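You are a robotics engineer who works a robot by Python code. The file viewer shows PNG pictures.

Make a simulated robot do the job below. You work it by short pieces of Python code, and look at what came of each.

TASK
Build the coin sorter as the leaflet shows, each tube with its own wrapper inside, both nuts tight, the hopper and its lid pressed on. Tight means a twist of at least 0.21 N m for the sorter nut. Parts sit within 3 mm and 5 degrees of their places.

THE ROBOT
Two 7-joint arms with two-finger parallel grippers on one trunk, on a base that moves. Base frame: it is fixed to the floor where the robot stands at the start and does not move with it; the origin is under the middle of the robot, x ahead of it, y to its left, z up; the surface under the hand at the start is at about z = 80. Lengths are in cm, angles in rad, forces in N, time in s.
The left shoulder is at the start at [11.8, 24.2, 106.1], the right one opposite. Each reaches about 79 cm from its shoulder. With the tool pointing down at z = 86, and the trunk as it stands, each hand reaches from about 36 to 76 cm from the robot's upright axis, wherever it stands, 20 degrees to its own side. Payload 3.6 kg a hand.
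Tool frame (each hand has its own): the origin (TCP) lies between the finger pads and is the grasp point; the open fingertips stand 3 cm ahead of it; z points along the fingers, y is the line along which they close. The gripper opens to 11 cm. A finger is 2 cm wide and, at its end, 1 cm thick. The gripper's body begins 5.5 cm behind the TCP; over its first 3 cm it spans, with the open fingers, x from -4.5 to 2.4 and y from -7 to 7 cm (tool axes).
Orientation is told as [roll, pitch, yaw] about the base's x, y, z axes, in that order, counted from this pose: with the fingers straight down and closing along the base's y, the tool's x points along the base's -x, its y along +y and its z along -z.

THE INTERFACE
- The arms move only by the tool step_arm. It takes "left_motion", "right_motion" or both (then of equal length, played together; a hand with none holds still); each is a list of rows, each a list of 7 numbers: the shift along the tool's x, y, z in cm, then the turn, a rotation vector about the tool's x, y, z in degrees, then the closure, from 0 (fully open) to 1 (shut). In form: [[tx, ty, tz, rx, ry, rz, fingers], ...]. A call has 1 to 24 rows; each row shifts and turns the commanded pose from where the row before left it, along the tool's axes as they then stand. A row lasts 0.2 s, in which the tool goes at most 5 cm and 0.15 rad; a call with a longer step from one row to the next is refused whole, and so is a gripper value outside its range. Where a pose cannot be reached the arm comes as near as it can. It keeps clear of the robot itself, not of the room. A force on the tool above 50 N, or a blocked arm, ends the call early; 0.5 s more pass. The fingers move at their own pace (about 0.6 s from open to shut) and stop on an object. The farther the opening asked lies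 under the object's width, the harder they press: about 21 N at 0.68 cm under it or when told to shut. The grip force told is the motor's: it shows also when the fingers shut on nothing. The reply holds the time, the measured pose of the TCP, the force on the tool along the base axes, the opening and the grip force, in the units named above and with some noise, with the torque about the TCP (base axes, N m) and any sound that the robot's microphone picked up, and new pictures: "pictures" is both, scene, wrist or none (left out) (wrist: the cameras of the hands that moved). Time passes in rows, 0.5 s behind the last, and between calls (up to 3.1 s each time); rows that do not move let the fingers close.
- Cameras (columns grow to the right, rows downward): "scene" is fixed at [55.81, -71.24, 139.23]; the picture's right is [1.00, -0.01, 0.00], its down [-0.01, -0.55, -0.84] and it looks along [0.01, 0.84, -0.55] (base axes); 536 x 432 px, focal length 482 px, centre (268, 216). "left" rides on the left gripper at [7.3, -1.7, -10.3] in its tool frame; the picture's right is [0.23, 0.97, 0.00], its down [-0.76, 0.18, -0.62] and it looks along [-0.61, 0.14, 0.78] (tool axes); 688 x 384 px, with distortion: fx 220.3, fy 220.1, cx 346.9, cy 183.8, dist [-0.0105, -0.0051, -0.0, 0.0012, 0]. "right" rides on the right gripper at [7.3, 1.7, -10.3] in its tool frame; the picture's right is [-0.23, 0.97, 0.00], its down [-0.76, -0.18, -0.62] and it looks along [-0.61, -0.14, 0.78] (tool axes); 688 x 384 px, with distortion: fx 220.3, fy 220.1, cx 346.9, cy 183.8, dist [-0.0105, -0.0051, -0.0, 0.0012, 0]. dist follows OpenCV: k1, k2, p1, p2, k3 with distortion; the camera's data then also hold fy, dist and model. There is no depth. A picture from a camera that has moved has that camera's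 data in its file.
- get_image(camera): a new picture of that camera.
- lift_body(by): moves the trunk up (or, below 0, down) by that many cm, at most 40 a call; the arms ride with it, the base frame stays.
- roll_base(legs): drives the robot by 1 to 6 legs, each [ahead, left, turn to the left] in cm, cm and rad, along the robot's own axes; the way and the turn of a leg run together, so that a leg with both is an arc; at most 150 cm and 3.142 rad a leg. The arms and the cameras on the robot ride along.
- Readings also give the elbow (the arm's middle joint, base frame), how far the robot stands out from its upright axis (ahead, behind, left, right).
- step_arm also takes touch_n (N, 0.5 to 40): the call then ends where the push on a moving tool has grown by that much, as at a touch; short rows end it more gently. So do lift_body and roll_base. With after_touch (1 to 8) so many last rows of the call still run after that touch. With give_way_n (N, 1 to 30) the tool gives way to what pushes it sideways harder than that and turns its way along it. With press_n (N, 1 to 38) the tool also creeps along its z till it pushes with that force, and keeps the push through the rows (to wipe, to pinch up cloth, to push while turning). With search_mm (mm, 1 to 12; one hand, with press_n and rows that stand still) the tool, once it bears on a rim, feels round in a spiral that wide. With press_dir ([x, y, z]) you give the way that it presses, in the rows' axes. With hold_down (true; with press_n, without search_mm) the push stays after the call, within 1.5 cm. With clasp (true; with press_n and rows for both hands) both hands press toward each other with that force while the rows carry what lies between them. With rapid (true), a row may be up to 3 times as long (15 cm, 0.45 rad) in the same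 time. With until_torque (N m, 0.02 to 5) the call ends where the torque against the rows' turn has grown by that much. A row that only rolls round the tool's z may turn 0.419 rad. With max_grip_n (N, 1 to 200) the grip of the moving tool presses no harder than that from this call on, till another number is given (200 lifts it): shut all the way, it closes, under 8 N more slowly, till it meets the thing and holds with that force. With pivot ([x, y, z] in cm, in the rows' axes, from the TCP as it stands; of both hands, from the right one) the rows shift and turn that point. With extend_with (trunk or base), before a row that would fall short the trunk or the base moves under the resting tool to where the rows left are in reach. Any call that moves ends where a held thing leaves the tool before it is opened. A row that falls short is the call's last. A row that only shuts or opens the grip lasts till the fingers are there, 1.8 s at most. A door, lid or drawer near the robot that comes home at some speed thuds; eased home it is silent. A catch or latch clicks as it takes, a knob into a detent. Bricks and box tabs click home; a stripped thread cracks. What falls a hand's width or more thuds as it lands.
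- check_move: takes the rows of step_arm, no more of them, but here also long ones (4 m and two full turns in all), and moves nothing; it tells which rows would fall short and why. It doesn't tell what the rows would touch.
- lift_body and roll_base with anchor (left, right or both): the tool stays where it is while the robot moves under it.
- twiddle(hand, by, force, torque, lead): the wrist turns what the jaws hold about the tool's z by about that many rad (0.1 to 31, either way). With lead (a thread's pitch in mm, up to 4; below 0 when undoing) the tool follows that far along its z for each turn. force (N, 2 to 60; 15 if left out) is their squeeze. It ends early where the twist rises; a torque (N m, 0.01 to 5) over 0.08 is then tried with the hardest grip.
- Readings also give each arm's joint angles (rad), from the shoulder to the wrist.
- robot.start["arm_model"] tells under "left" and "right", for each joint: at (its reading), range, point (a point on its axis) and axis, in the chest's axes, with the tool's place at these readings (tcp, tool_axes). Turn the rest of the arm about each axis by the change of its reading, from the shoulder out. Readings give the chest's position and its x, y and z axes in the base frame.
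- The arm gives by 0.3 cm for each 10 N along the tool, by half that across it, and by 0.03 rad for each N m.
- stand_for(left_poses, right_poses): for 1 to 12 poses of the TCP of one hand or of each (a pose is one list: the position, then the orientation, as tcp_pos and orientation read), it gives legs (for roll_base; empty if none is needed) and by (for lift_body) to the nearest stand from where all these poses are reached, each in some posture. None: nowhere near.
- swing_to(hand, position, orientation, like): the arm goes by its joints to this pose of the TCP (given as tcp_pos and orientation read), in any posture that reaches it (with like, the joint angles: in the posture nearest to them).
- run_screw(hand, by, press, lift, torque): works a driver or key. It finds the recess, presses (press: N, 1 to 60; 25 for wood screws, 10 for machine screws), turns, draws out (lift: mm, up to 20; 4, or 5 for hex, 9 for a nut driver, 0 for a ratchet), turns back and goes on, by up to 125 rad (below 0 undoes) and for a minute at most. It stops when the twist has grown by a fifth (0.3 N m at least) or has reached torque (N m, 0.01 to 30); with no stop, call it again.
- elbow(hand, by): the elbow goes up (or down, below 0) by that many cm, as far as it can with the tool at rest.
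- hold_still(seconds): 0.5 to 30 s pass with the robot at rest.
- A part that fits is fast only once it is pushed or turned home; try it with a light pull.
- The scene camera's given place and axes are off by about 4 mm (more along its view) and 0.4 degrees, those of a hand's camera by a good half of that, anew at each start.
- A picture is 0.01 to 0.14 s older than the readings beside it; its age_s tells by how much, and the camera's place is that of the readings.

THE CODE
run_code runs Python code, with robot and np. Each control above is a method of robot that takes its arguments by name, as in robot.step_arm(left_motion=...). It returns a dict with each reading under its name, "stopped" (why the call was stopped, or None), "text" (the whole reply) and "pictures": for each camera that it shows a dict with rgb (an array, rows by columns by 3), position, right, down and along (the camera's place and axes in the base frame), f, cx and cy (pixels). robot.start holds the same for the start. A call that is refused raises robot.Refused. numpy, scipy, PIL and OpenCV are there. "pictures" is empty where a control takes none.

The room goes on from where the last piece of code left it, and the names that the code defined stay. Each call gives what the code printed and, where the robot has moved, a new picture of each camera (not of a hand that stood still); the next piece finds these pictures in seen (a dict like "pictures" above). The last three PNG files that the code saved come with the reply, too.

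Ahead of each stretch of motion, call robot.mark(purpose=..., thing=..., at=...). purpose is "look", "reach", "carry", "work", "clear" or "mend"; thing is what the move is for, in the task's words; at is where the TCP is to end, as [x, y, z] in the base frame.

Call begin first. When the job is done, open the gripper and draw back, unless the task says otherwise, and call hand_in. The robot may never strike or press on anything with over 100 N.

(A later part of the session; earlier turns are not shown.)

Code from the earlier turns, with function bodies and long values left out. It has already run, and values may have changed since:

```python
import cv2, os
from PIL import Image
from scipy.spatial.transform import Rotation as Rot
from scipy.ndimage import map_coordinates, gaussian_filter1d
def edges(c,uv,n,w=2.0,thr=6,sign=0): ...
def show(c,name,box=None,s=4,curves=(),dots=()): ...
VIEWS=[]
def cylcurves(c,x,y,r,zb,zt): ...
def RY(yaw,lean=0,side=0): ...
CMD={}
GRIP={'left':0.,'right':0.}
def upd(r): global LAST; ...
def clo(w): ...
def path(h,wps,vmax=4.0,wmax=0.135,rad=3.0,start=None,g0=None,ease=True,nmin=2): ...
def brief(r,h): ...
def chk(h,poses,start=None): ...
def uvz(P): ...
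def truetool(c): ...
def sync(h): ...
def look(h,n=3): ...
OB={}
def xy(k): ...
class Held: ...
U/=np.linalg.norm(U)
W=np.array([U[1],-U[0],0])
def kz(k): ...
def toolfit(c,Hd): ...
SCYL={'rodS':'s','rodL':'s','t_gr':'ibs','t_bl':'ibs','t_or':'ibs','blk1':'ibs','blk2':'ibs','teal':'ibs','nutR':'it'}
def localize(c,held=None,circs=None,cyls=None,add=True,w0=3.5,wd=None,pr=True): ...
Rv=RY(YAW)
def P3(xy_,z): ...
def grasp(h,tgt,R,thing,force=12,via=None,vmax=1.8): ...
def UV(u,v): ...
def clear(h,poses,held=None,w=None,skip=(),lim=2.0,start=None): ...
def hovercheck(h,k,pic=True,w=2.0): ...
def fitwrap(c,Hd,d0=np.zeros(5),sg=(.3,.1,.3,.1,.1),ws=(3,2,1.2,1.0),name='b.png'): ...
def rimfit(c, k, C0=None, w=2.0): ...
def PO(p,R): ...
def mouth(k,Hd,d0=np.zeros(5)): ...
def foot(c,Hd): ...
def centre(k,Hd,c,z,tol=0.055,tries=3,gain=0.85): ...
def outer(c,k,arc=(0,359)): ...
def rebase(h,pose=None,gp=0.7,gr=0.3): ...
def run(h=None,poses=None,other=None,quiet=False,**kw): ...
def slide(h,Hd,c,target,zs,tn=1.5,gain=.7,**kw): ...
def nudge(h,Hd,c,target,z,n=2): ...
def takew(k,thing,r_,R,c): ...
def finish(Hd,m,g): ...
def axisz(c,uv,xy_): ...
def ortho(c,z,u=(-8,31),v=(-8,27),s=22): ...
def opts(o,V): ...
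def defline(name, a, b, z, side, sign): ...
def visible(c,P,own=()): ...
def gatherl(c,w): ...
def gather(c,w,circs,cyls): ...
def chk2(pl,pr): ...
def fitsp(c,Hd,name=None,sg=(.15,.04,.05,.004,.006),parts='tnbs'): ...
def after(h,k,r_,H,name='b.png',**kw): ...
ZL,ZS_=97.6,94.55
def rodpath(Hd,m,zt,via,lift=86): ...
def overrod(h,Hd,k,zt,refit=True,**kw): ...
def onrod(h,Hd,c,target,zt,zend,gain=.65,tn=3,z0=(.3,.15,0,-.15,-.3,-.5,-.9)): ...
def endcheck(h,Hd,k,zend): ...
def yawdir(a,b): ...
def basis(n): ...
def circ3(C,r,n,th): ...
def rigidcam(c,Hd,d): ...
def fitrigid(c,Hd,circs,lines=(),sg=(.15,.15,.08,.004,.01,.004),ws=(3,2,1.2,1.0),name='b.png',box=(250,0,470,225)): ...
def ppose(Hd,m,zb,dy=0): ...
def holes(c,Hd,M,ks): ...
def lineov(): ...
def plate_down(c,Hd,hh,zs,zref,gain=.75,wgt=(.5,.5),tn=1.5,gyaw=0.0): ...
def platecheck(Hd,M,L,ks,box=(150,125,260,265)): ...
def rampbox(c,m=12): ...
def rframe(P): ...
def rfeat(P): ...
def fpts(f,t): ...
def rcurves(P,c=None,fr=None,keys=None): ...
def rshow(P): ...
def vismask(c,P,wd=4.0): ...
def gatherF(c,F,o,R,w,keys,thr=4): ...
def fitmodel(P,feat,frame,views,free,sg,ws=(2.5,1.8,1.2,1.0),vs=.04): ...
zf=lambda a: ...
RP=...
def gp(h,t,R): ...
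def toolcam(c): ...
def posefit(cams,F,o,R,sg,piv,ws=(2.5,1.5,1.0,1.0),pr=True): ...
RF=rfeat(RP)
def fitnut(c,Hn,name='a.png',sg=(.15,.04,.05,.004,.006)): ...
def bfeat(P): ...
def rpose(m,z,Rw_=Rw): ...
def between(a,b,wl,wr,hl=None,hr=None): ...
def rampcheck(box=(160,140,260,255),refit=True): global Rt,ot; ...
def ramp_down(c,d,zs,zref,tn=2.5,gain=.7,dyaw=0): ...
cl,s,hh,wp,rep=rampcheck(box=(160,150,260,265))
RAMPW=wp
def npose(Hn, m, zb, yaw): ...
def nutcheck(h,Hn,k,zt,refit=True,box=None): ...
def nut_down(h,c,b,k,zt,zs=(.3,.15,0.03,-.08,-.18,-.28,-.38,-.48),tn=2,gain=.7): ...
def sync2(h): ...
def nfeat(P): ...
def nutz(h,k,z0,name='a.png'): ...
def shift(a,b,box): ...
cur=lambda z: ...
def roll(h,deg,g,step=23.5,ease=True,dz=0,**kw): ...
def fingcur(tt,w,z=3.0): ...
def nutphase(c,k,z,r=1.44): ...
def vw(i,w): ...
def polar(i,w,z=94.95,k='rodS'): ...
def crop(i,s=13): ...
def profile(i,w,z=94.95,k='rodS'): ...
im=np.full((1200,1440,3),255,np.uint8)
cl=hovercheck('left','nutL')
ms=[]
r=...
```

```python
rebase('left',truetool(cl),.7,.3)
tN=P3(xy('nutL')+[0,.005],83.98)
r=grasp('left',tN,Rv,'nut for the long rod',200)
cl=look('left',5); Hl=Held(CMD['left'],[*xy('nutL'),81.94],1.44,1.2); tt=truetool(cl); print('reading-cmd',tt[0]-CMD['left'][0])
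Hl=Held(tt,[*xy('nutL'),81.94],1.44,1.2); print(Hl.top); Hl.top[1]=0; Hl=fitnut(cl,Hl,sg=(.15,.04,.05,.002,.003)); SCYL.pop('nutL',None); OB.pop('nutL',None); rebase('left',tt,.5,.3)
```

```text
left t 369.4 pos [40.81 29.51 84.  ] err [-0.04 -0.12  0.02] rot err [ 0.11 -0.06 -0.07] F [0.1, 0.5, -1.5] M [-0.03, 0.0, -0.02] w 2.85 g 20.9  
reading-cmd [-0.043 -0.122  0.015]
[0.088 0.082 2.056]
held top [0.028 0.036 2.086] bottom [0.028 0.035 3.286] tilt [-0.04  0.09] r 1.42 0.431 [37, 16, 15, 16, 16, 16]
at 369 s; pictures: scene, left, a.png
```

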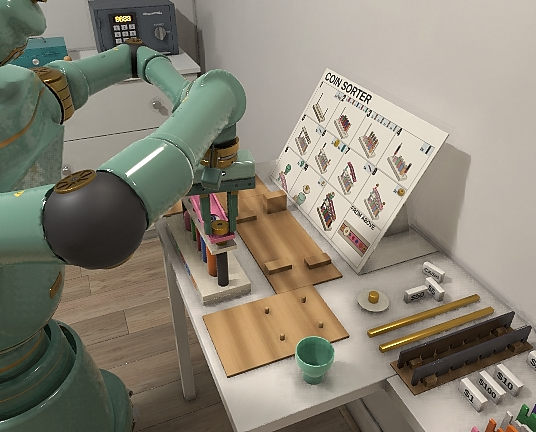

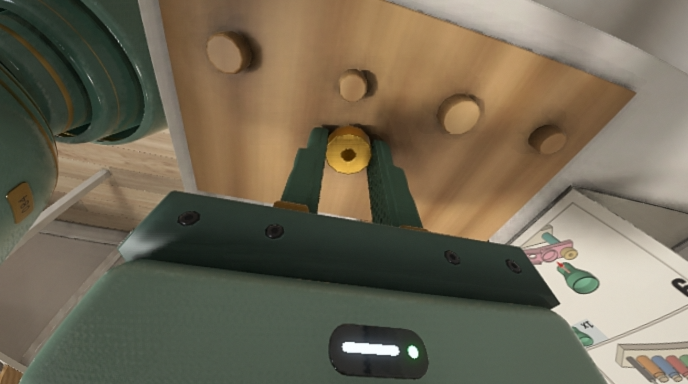

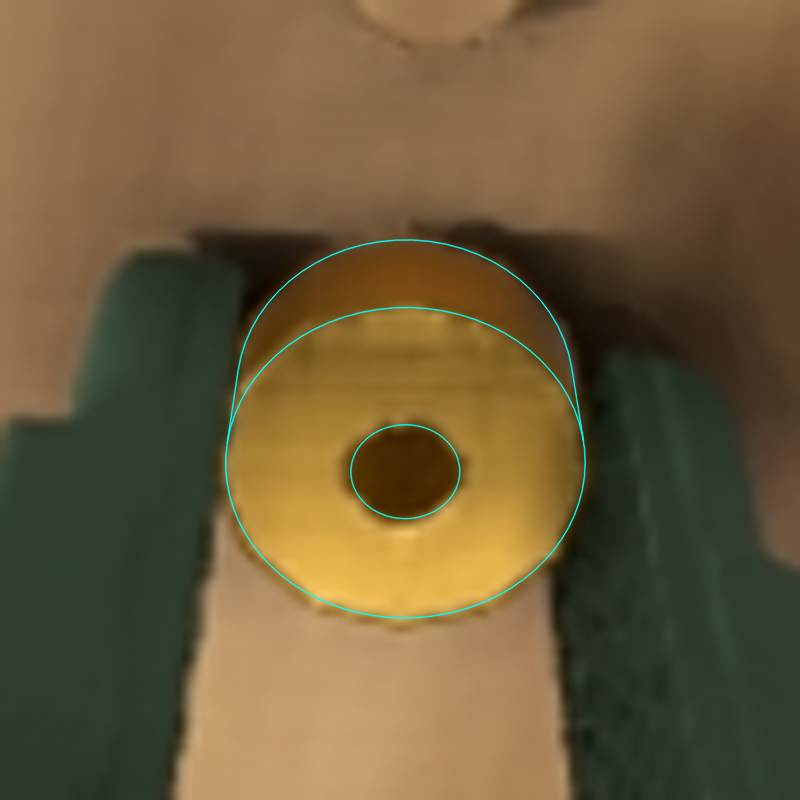

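```python
Hl.top=np.array([0.005,.03,2.06]); YL0=62
p,R=CMD['left']
psl=path('left',[(p+[0,0,7],Rv),(P3(UV(33,5),99),RY(-25)),npose(Hl,UV(25.5,1.2),ZL+2.4,40),npose(Hl,xy('rodL'),ZL+1.9,YL0),npose(Hl,xy('rodL'),ZL+1.2,YL0)],rad=3)+[(*npose(Hl,xy('rodL'),ZL+z,YL0),1.0) for z in (.85,.65,.55)]
clear('left',psl,Hl.pts,w=2.9); print(len(psl)); chk('left',psl)
between(psl+[(P3(xy('rodL'),100),RY(YL0-a),1.) for a in range(0,330,20)],[(*CMD['right'],1.)],3.6,2.9)
```

```text
clearance {'zmin/fing': 81.37, 'rodL/held': 0.82, 'rp11/held': 1.28, 'rp12/held': 1.25, 'rodL/fing': 1.51, 'rp11/fing': 1.54, 'rp12/fing': 1.54, 'rp10/fing': 1.79, 'rp13/held': 1.98}
24
every row is in reach
between hands [25.9, 25.7, 25.3, 24.4, 23.4, 22.7, 22.1, 21.5, 20.8, 19.7, 18.6, 17.7, 17.0, 16.0, 14.7, 13.6, 12.8, 11.8, 9.9, 8.5, 8.3, 8.3, 8.3, 8.3, 8.3, 10.6, 10.6, 10.5, 10.7, 10.7, 11.6, 12.6, 11.2, 10.7, 10.6, 10.6, 10.5, 10.7, 10.1, 8.3, 7.6]
at 369 s; pictures: scene
```

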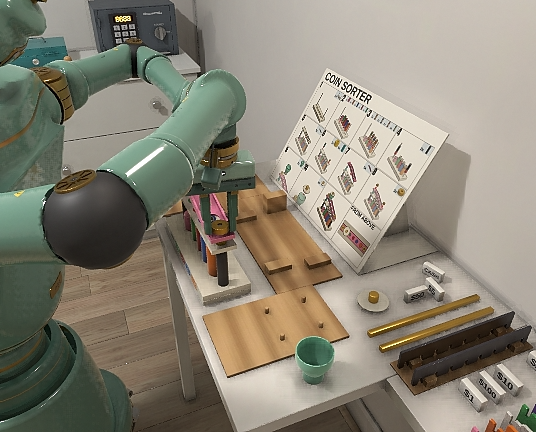

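```python
robot.mark(purpose='carry',thing='nut for the long rod',at=npose(Hl,xy('rodL'),ZL-.63,YL0)[0].tolist())
r=run('left',psl); print(r['right_wrist_force'],r['right_moment'],r['left_joint angles'],[v for k,v in r.items() if 'allow' in k])
def nutcheck2(h,Hn,k,zt):
    c=look(h,5); tt=localize(c,Hn.pts); N=fitnut(c,Hn,None,sg=(.05,.03,.04,.001,.001))
    top,up=toolfit(c,N); b=top-[0,0,1.55]; d=b[:2]-xy(k); print('collar-tip',(b-[*xy(k),zt]).round(3),'u,v',round(d@U[:2],3),round(d@W[:2],3),'seen-cmd',(tt[0]-CMD[h][0]).round(2),np.degrees(Rot.from_matrix(tt[1]@CMD[h][1].T).as_rotvec()).round(2))
    o4,R4=posefit([(c,['h2','h3','ri','ro','hi_n','hi_f','end1'])],RF,*RAMPW,(.1,.1,.03,.002,.002,.003),[20,0,3],pr=False); rep('ramp',o4,R4)
    cur=cylcurves(c,top[0],top[1],1.44,top[2]-1.2,top[2])+[(a,(255,255,0)) for a in cylcurves(c,*xy(k),.4,zt-1.1,zt)]+rcurves(RP,c,RAMPW,keys=['end1','hi_n','hi_f','ro','ri'])
    show(c,'a.png',(250,50,450,215),6,cur); return c,b
cl,b=nutcheck2('left',Hl,'rodL',ZL)
```

```text
left t 374.4 pos [ 40.28  15.33 101.73] err [-0.01  0.06  0.02] rot err [-0.14  0.01 -0.18] F [-0.2, -0.2, -0.7] M [0.0, 0.02, 0.01] w 2.83 g 20.9  
[-3.1, -0.6, 0.3] [0.01, 0.07, -0.04] [2.731, 0.681, -2.037, 2.175, 2.686, -1.611, 2.817] [[6.283, -0.349]]
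loc L 133 d [ 0.02 -0.   -0.06] sd [0.033 0.028 0.034] {'b_end1': (11, 0.03), 'mm_far': (25, 0.31), 'lm_near': (8, 0.24), 'b01': (11, 0.05), 'b02': (21, 0.07), 'b10': (14, 0.07), 'b11': (40, 0.11), 'b12': (38, 0.17), 'b13': (35, 0.45)}
held top [0.031 0.049 2.053] bottom [0.031 0.048 3.253] tilt [-0.01 -0.  ] r 1.442 0.42 [40, 14, 10, 13, 13, 16]
collar-tip [-0.066  0.005  0.576] u,v 0.03 -0.059 seen-cmd [-0.04  0.02  0.07] [-0.16  0.04 -0.19]
ramp rodS u,v 0.006 -0.022 underside 92.74
ramp rodL u,v 0.008 0.031 underside 95.68
at 374 s; pictures: scene, left, a.png
```

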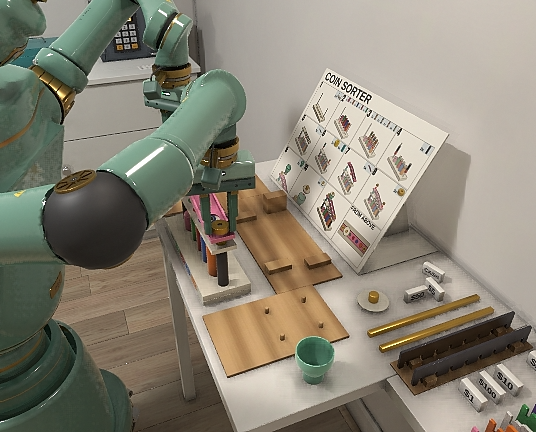

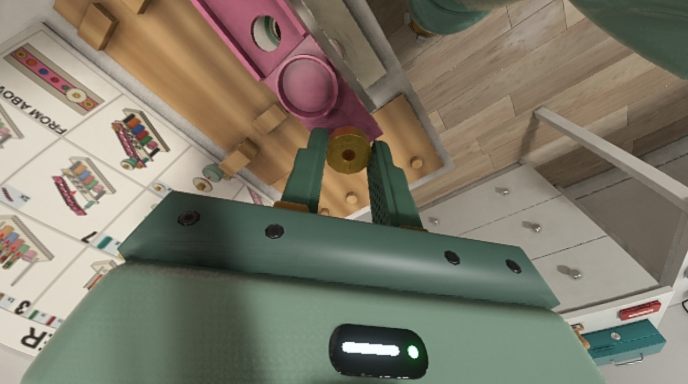

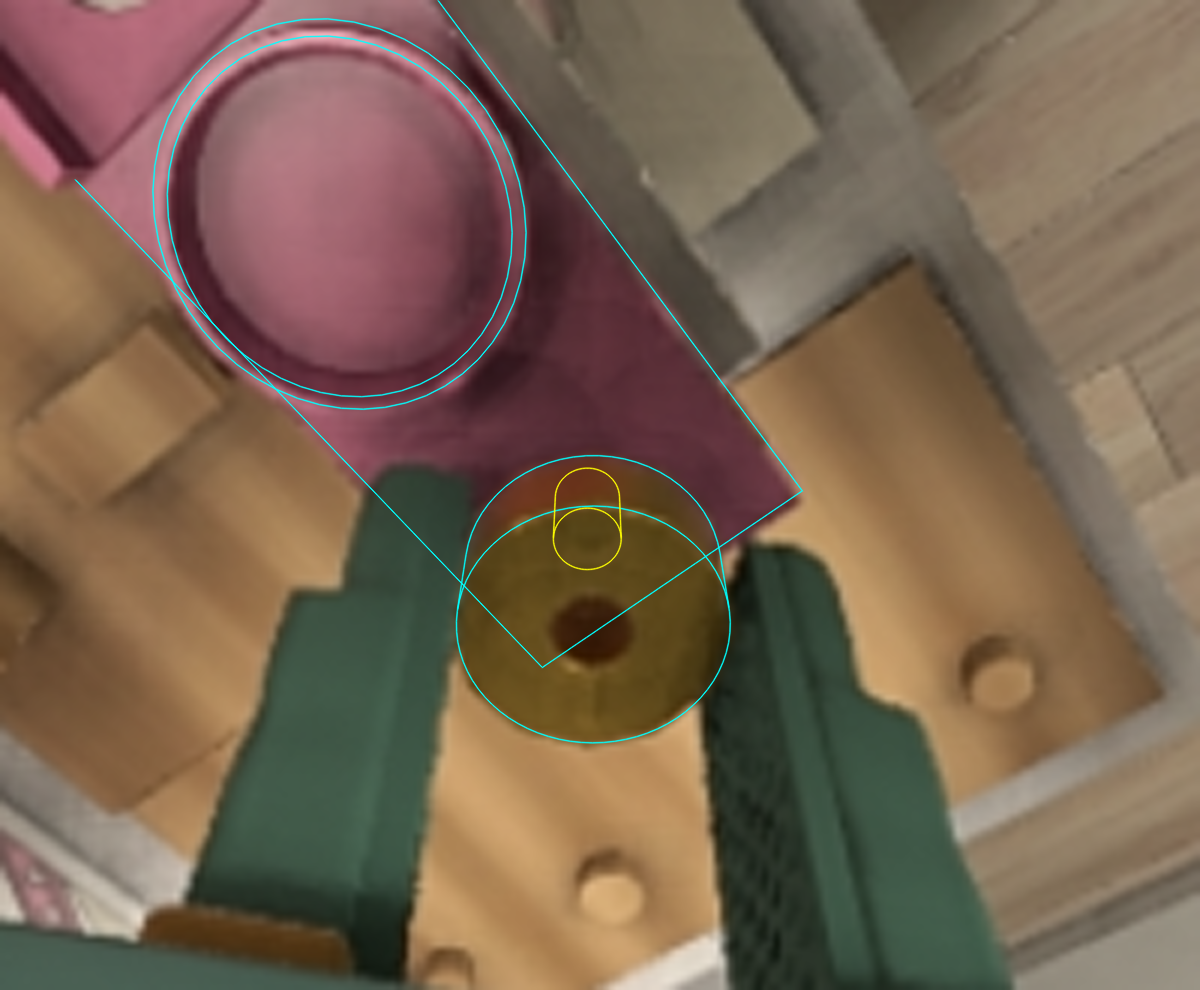

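```python
r=nut_down('left',cl,b,'rodL',ZL,zs=(.3,.1,-.08,-.25,-.42,-.55,-.65,-.74,-.82,-.9),tn=3.5)
cl,b=nutcheck2('left',Hl,'rodL',ZL)
```

```text
left t 376.6 pos [ 40.36  15.36 100.5 ] err [0.05 0.08 0.  ] rot err [-0.19 -0.06 -0.16] F [-1.5, -0.5, -0.7] M [-0.02, 0.07, -0.02] w 2.81 g 21.5 STOP stopped in row 8 (left hand): the force on the tool changed by as much as was asked; the commanded pose now lies on the row's line, as far along as the tool got
loc L 134 d [ 0.07 -0.01 -0.06] sd [0.034 0.028 0.035] {'b_end1': (11, 0.1), 'mm_far': (25, 0.21), 'lm_near': (6, 0.51), 'b01': (11, 0.03), 'b02': (20, 0.12), 'b11': (35, 0.21), 'b12': (40, 0.15), 'b13': (36, 0.07)}
held top [0.065 0.033 2.066] bottom [0.065 0.032 3.266] tilt [-0.01 -0.  ] r 1.442 0.421 [40, 14, 14, 16, 16, 16]
collar-tip [-0.046  0.    -0.674] u,v 0.018 -0.042 seen-cmd [-0.04  0.05  0.04] [-0.21 -0.02 -0.18]
ramp rodS u,v 0.027 -0.066 underside 92.75
ramp rodL u,v 0.029 -0.005 underside 95.69
at 377 s; pictures: scene, left, a.png
```

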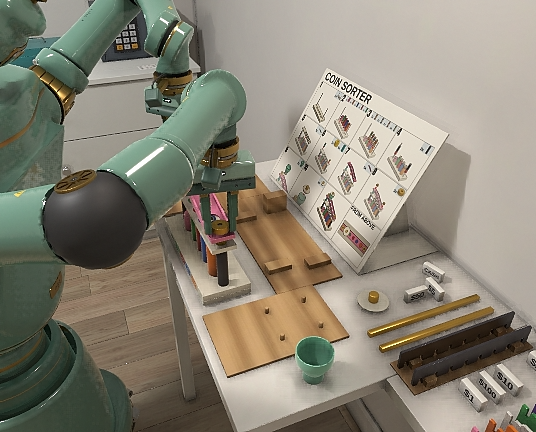

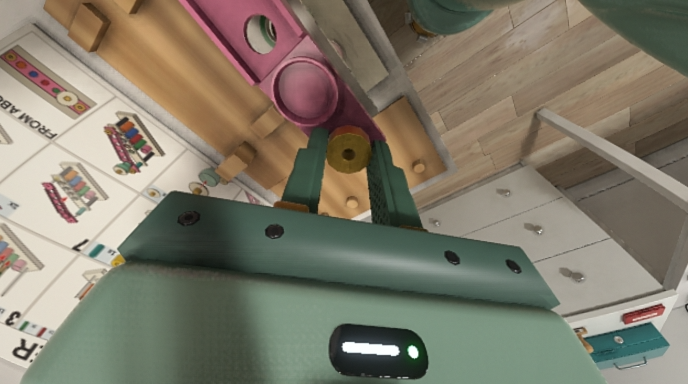

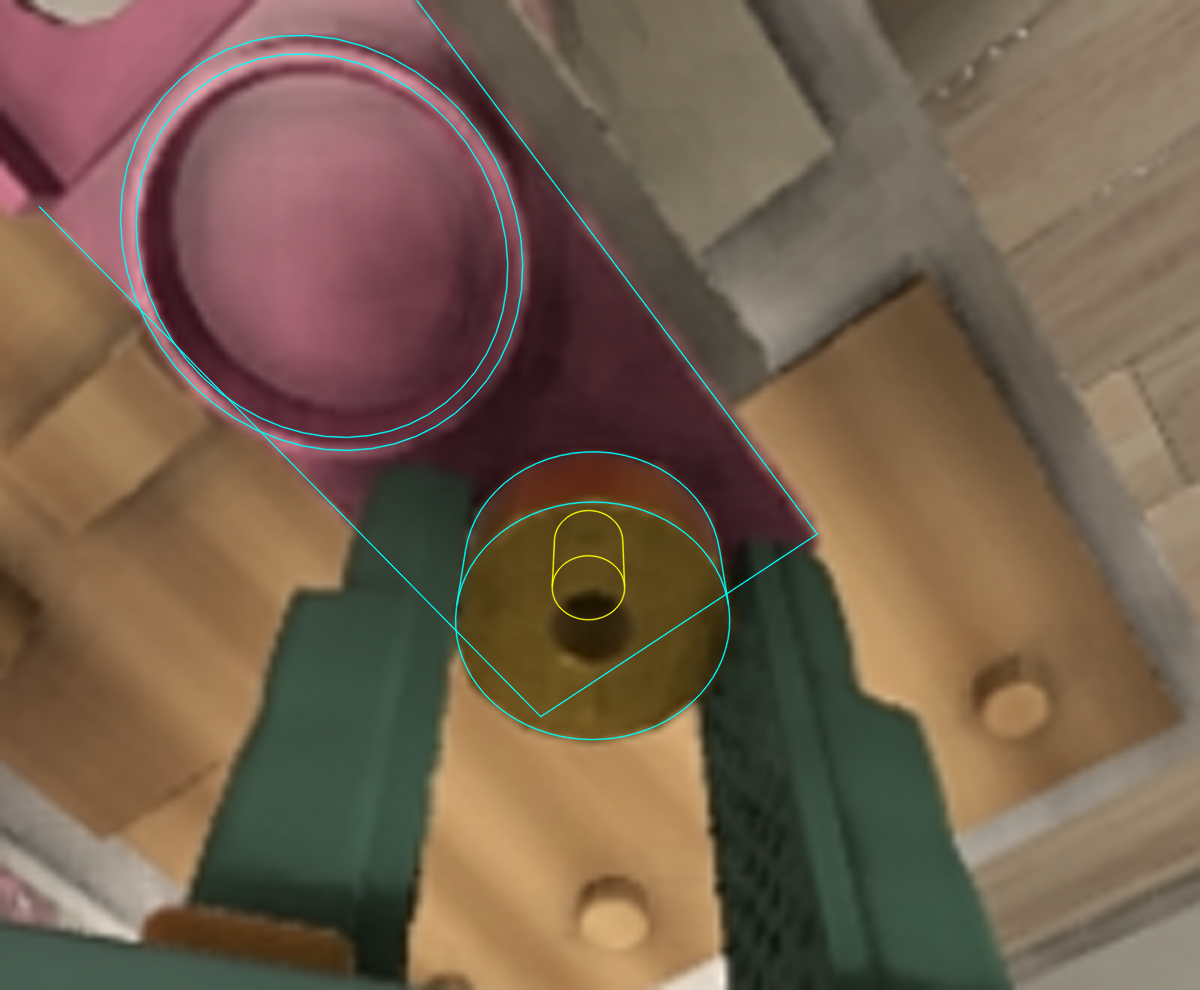

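```python
def stroke(h,deg,dz,g=1.0,step=23.5,**kw):
    try: return roll(h,deg,g,step=step,dz=dz,**kw)
    except robot.Refused as e:
        print('refused',e); return None
robot.mark(purpose='work',thing='nut on the long rod',at=[*xy('rodL'),100.42])
r=stroke('left',322,.13,step=20,until_torque=.22)
if r is not None:
    print(r['left_joint angles'],[v for k,v in r.items() if 'allow' in k],r['right_wrist_force'])
    cl,b=nutcheck2('left',Hl,'rodL',ZL)
```

```text
left t 380.5 pos [ 40.3   15.44 100.46] err [-0.    0.16  0.09] rot err [-0.09  0.06 -0.29] F [-2.8, 2.1, 1.5] M [0.02, 0.05, 0.02] w 2.71 g 21.2  
j7 2.82 -> -2.171
[2.018, 0.73, -1.269, 2.196, 2.768, -2.304, -2.171] [[0.873, -5.934]] [-1.9, 0.0, 0.0]
loc L 135 d [-0.01 -0.    0.03] sd [0.033 0.037 0.047] {'mm_near': (16, 0.26), 'mm_far': (8, 0.1), 'b10': (40, 0.09), 'b11': (40, 0.18), 'b12': (40, 0.12), 'b13': (40, 0.11)}
held top [0.08  0.068 2.083] bottom [0.08  0.067 3.283] tilt [-0.01  0.  ] r 1.431 0.421 [34, 15, 12, 15, 16, 16]
collar-tip [-0.006  0.083 -0.796] u,v 0.078 0.027 seen-cmd [-0.    0.17  0.06] [-0.09  0.06 -0.29]
ramp rodS u,v 0.019 0.071 underside 92.73
ramp rodL u,v 0.022 0.053 underside 95.67
at 380 s; pictures: scene, left, a.png
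```

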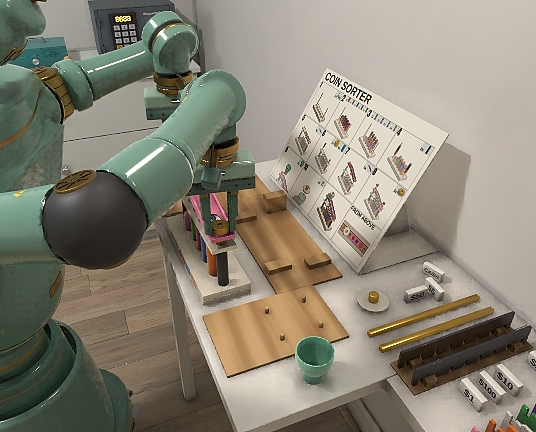

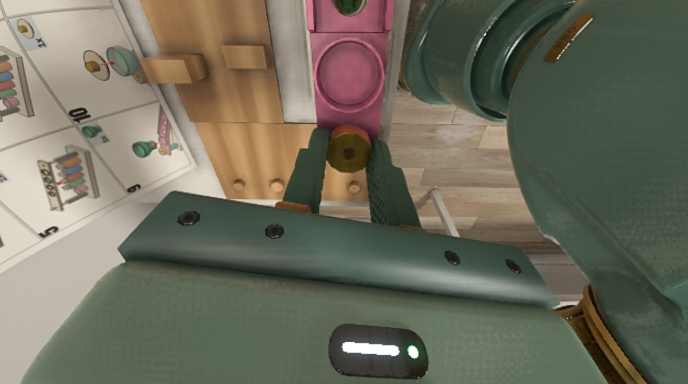

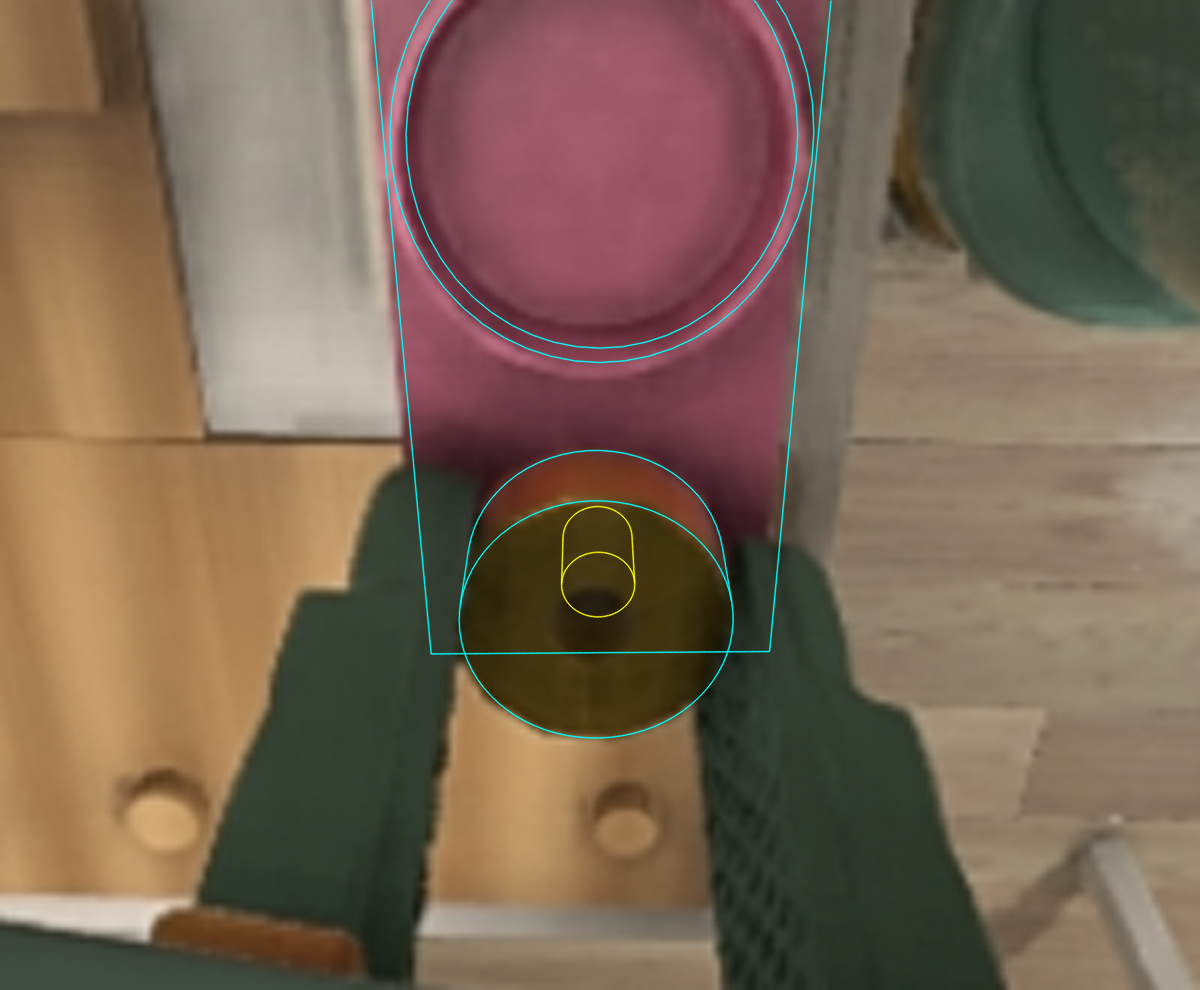

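```python
def back(h,deg,dz,w=3.55):
    n=int(np.ceil(abs(deg)/23.5+1)); v=np.ones(n); v[[0,-1]]=.5; v/=v.sum(); g=clo(w)
    rows=[[0,0,0,0,0,0,g]]+[[0,0,float(-dz*a),0,0,float(-deg*a),g] for a in v]+[[0,0,0,0,0,0,g],[0,0,0,0,0,0,1.]]
    r=robot.step_arm(**{h+'_motion':rows}); upd(r); sync(h); GRIP[h]=1.; p,R=CMD[h]; CMD[h]=(p-R[:,2]*dz,R@Rot.from_euler('z',-deg,degrees=True).as_matrix()); brief(r,h); print('j7',r[h+'_joint angles'][6]); return r
for i in range(2):
    r=back('left',325,.11)
    if r['stopped']: break
    r=roll('left',330,1.0,step=21,dz=.115,until_torque=.2)
    if r['stopped']: break
cl,o3=nutz('left','rodL',98.13)
```

```text
left t 384.9 pos [ 40.33  15.4  100.46] err [ 0.02  0.12 -0.02] rot err [-0.03  0.23  0.19] F [-2.6, 0.1, 1.0] M [0.05, 0.03, 0.0] w 2.82 g 21.4  
j7 2.838
left t 388.7 pos [ 40.32  15.43 100.35] err [ 0.01  0.15 -0.02] rot err [ 0.08  0.05 -0.02] F [0.2, 3.8, 2.3] M [-0.03, 0.0, 0.05] w 2.72 g 21.1  
j7 2.838 -> -2.255
left t 393.1 pos [ 40.28  15.34 100.47] err [-0.02  0.05 -0.  ] rot err [0.26 0.04 0.28] F [1.6, -1.7, 0.1] M [0.01, -0.03, 0.04] w 2.83 g 20.8  
j7 2.752
left t 396.9 pos [ 40.32  15.4  100.41] err [0.01 0.12 0.05] rot err [-0.04 -0.03 -0.2 ] F [1.3, 1.7, 0.6] M [0.02, 0.0, 0.03] w 2.74 g 20.9  
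j7 2.752 -> -2.327
loc L 136 d [ 0.01  0.01 -0.04] sd [0.031 0.033 0.036] {'b_near': (13, 0.37), 'mm_near': (18, 0.28), 'mm_far': (12, 0.19), 'b10': (40, 0.2), 'b11': (40, 0.12), 'b12': (40, 0.18), 'b13': (40, 0.09)}
d [0.04  0.015 0.174] [-0. -0. -0.] sd [0.011 0.019 0.034] [0.06 0.06 0.06] [('top', 17, 0.36), ('hole', 37, 0.15)]
ramp rodS u,v -0.093 0.031 underside 92.71
ramp rodL u,v -0.088 0.068 underside 95.63
nut top [40.295 15.297 98.304] scene [40.259 15.283 98.281] tool [ 40.305  15.385 100.449] tool-nut [0.01  0.088 2.145]
at 397 s; pictures: scene, left, a.png
```

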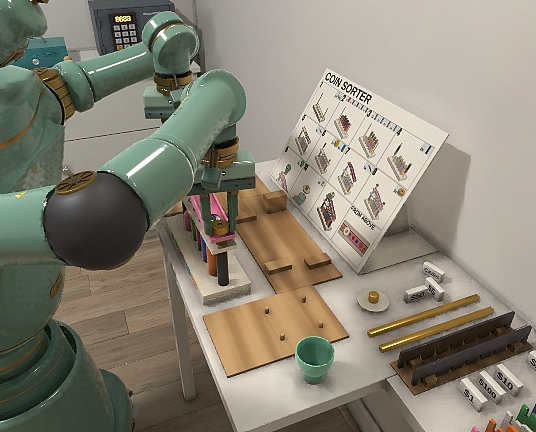

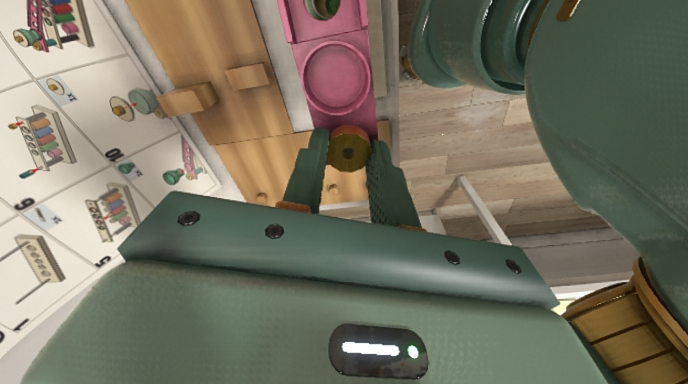

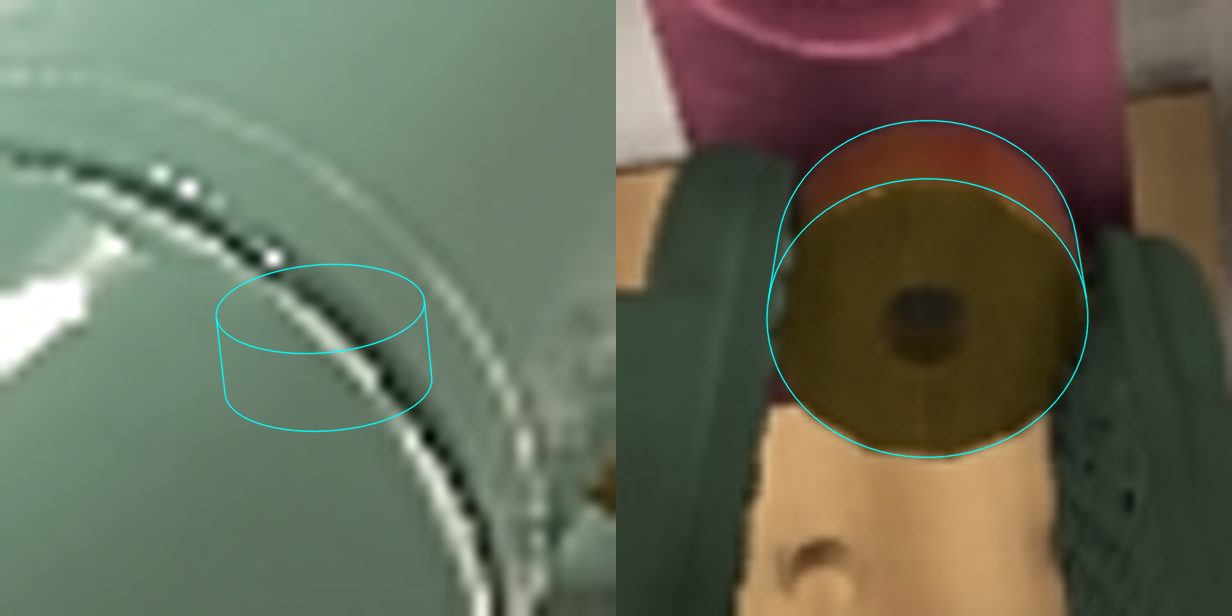

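```python
r=back('left',325,.11)
r=roll('left',330,1.0,step=17,dz=.115,until_torque=.27)
print(r['right_wrist_force'],r['right_moment'])
cl,o3=nutz('left','rodL',98.03)
```

```text
left t 401.3 pos [ 40.32  15.29 100.45] err [ 0.01  0.01 -0.02] rot err [0.3  0.04 0.06] F [0.1, -0.2, 1.0] M [0.0, -0.02, 0.0] w 2.82 g 21.0  
j7 2.697
left t 405.9 pos [ 40.35  15.4  100.3 ] err [ 0.04  0.11 -0.06] rot err [-0.16 -0.09 -0.22] F [0.9, -1.2, 0.9] M [0.0, -0.06, 0.04] w 2.72 g 21.3  
j7 2.697 -> -2.433
[-2.7, 3.1, -0.4] [0.05, 0.05, -0.02]
loc L 138 d [ 0.03 -0.06 -0.06] sd [0.033 0.032 0.047] {'b_near': (8, 0.79), 'b_end1': (6, 0.19), 'mm_near': (19, 0.15), 'mm_far': (15, 0.18), 'b10': (40, 0.12), 'b11': (40, 0.1), 'b12': (40, 0.14), 'b13': (40, 0.16)}
d [0.049 0.002 0.069] [ 0. -0.  0.] sd [0.01  0.019 0.034] [0.06 0.06 0.06] [('top', 20, 0.33), ('hole', 40, 0.24)]
ramp rodS u,v 0.078 0.003 underside 92.71
ramp rodL u,v 0.078 0.144 underside 95.66
nut top [40.305 15.284 98.099] scene [40.261 15.284 98.252] tool [ 40.325  15.299 100.306] tool-nut [0.02  0.016 2.208]
at 406 s; pictures: scene, left, a.png
```

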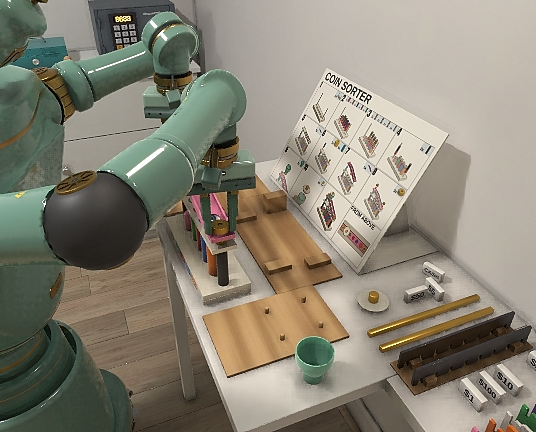

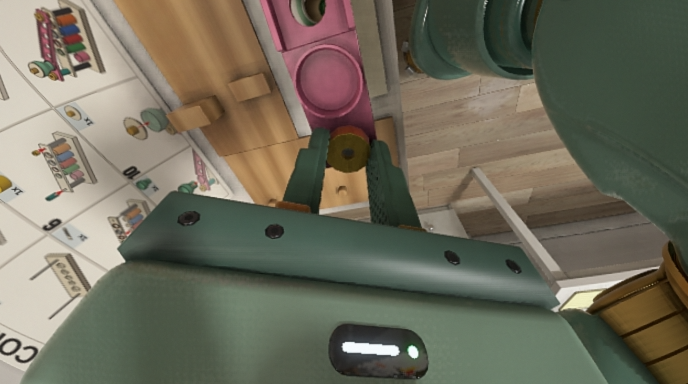

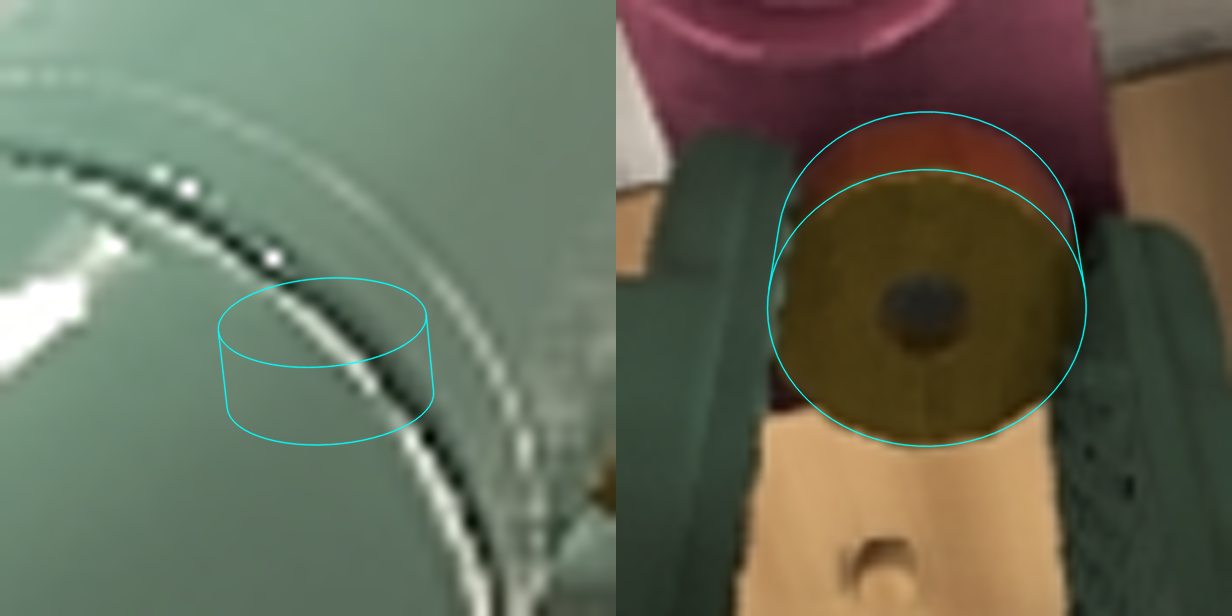

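```python
r=back('left',325,.13)
r=roll('left',225,1.0,step=10,dz=.06,until_torque=.27)
print(r['right_wrist_force'],r['right_moment'],[l for l in r['text'].split('\n') if 'sound' in l.lower() or 'heard' in l.lower()])
cl,o3=nutz('left','rodL',97.98)
```

```text
left t 411.0 pos [ 40.23  15.42 100.34] err [-0.08  0.13 -0.15] rot err [ 0.   -0.01  0.21] F [0.3, 0.1, -0.6] M [-0.04, -0.04, -0.01] w 0.0 g 16.2  
j7 2.634
left t 416.2 pos [ 40.39  15.3  100.44] err [0.08 0.01 0.01] rot err [0.09 0.06 0.02] F [0.6, 0.5, -0.3] M [0.01, 0.02, 0.02] w 0.0 g 16.0  
j7 2.634 -> -0.695
[-5.0, 5.1, 0.4] [0.16, 0.02, 0.01] []
loc L 140 d [ 0.13 -0.13  0.16] sd [0.033 0.066 0.055] {'b_end0': (7, 0.37), 'rm_near': (14, 0.13), 'rm_end': (6, 0.05), 'lm_near': (14, 0.28)}
Traceback (most recent call last):
  File "code143", line 9, in nutz
    o3,_=posefit([(c,['top','hole'])],F,C,np.eye(3),(.02,.02,.3,.001,.001,.001),[0,0,0],ws=(3,2,1.2,1),pr=True)
         ~~~~~~~^^^^^^^^^^^^^^^^^^^^^^^^^^^^^^^^^^^^^^^^^^^^^^^^^^^^^^^^^^^^^^^^^^^^^^^^^^^^^^^^^^^^^^^^^^^^^^^
  File "code129", line 16, in posefit
    s=least_squares(f,d,x_scale=sg); d=s.x
  File "code33", line 5, in least_squares
    return _ls(f,np.where(np.abs(x0)<1e-6,0.,x0),**kw)
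  File "code129", line 15, in f
    return info if det else np.r_[np.concatenate(res),d/sg]
                                  ~~~~~~~~~~~~~~^^^^^
ValueError: need at least one array to concatenate
at 416 s; pictures: scene, left
```

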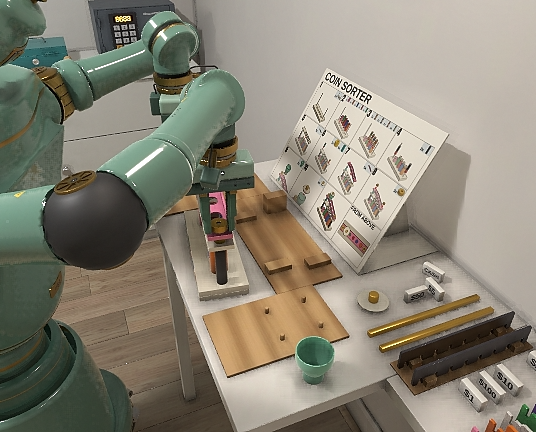

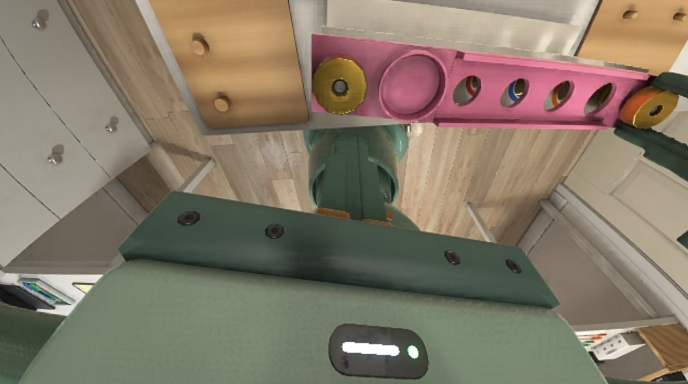

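```python
cl=look('left',6); cr=look('right',6); s=look('scene',10)
print(LAST['left_tcp_pos'],LAST['left_orientation'],LAST['right_tcp_pos'],LAST['right_orientation'],LAST['right_gripper_width'])
print('nut L',uvz(cl.onz(np.array([340,87.]),98.0)).round(2),'ring',uvz(cl.onz(np.array([413,86.]),97.15)).round(2),'nut S',uvz(cl.onz(np.array([655,108.]),95.0)).round(2))
show(cl,'a.png',(130,0,688,200),3); show(s,'b.png',(150,170,310,320),7); show(cr,'c.png',(150,0,500,230),4);
```

```text
[40.5, 15.29, 100.37] [-0.003, -0.003, -3.055] [49.27, -5.66, 96.97] [0.008, -0.007, 1.806] 2.73
nut L [23.04  4.06 98.  ] ring [18.95  3.54 97.15] nut S [ 0.67  0.22 95.  ]
at 416 s; pictures: a.png, b.png, c.png
```

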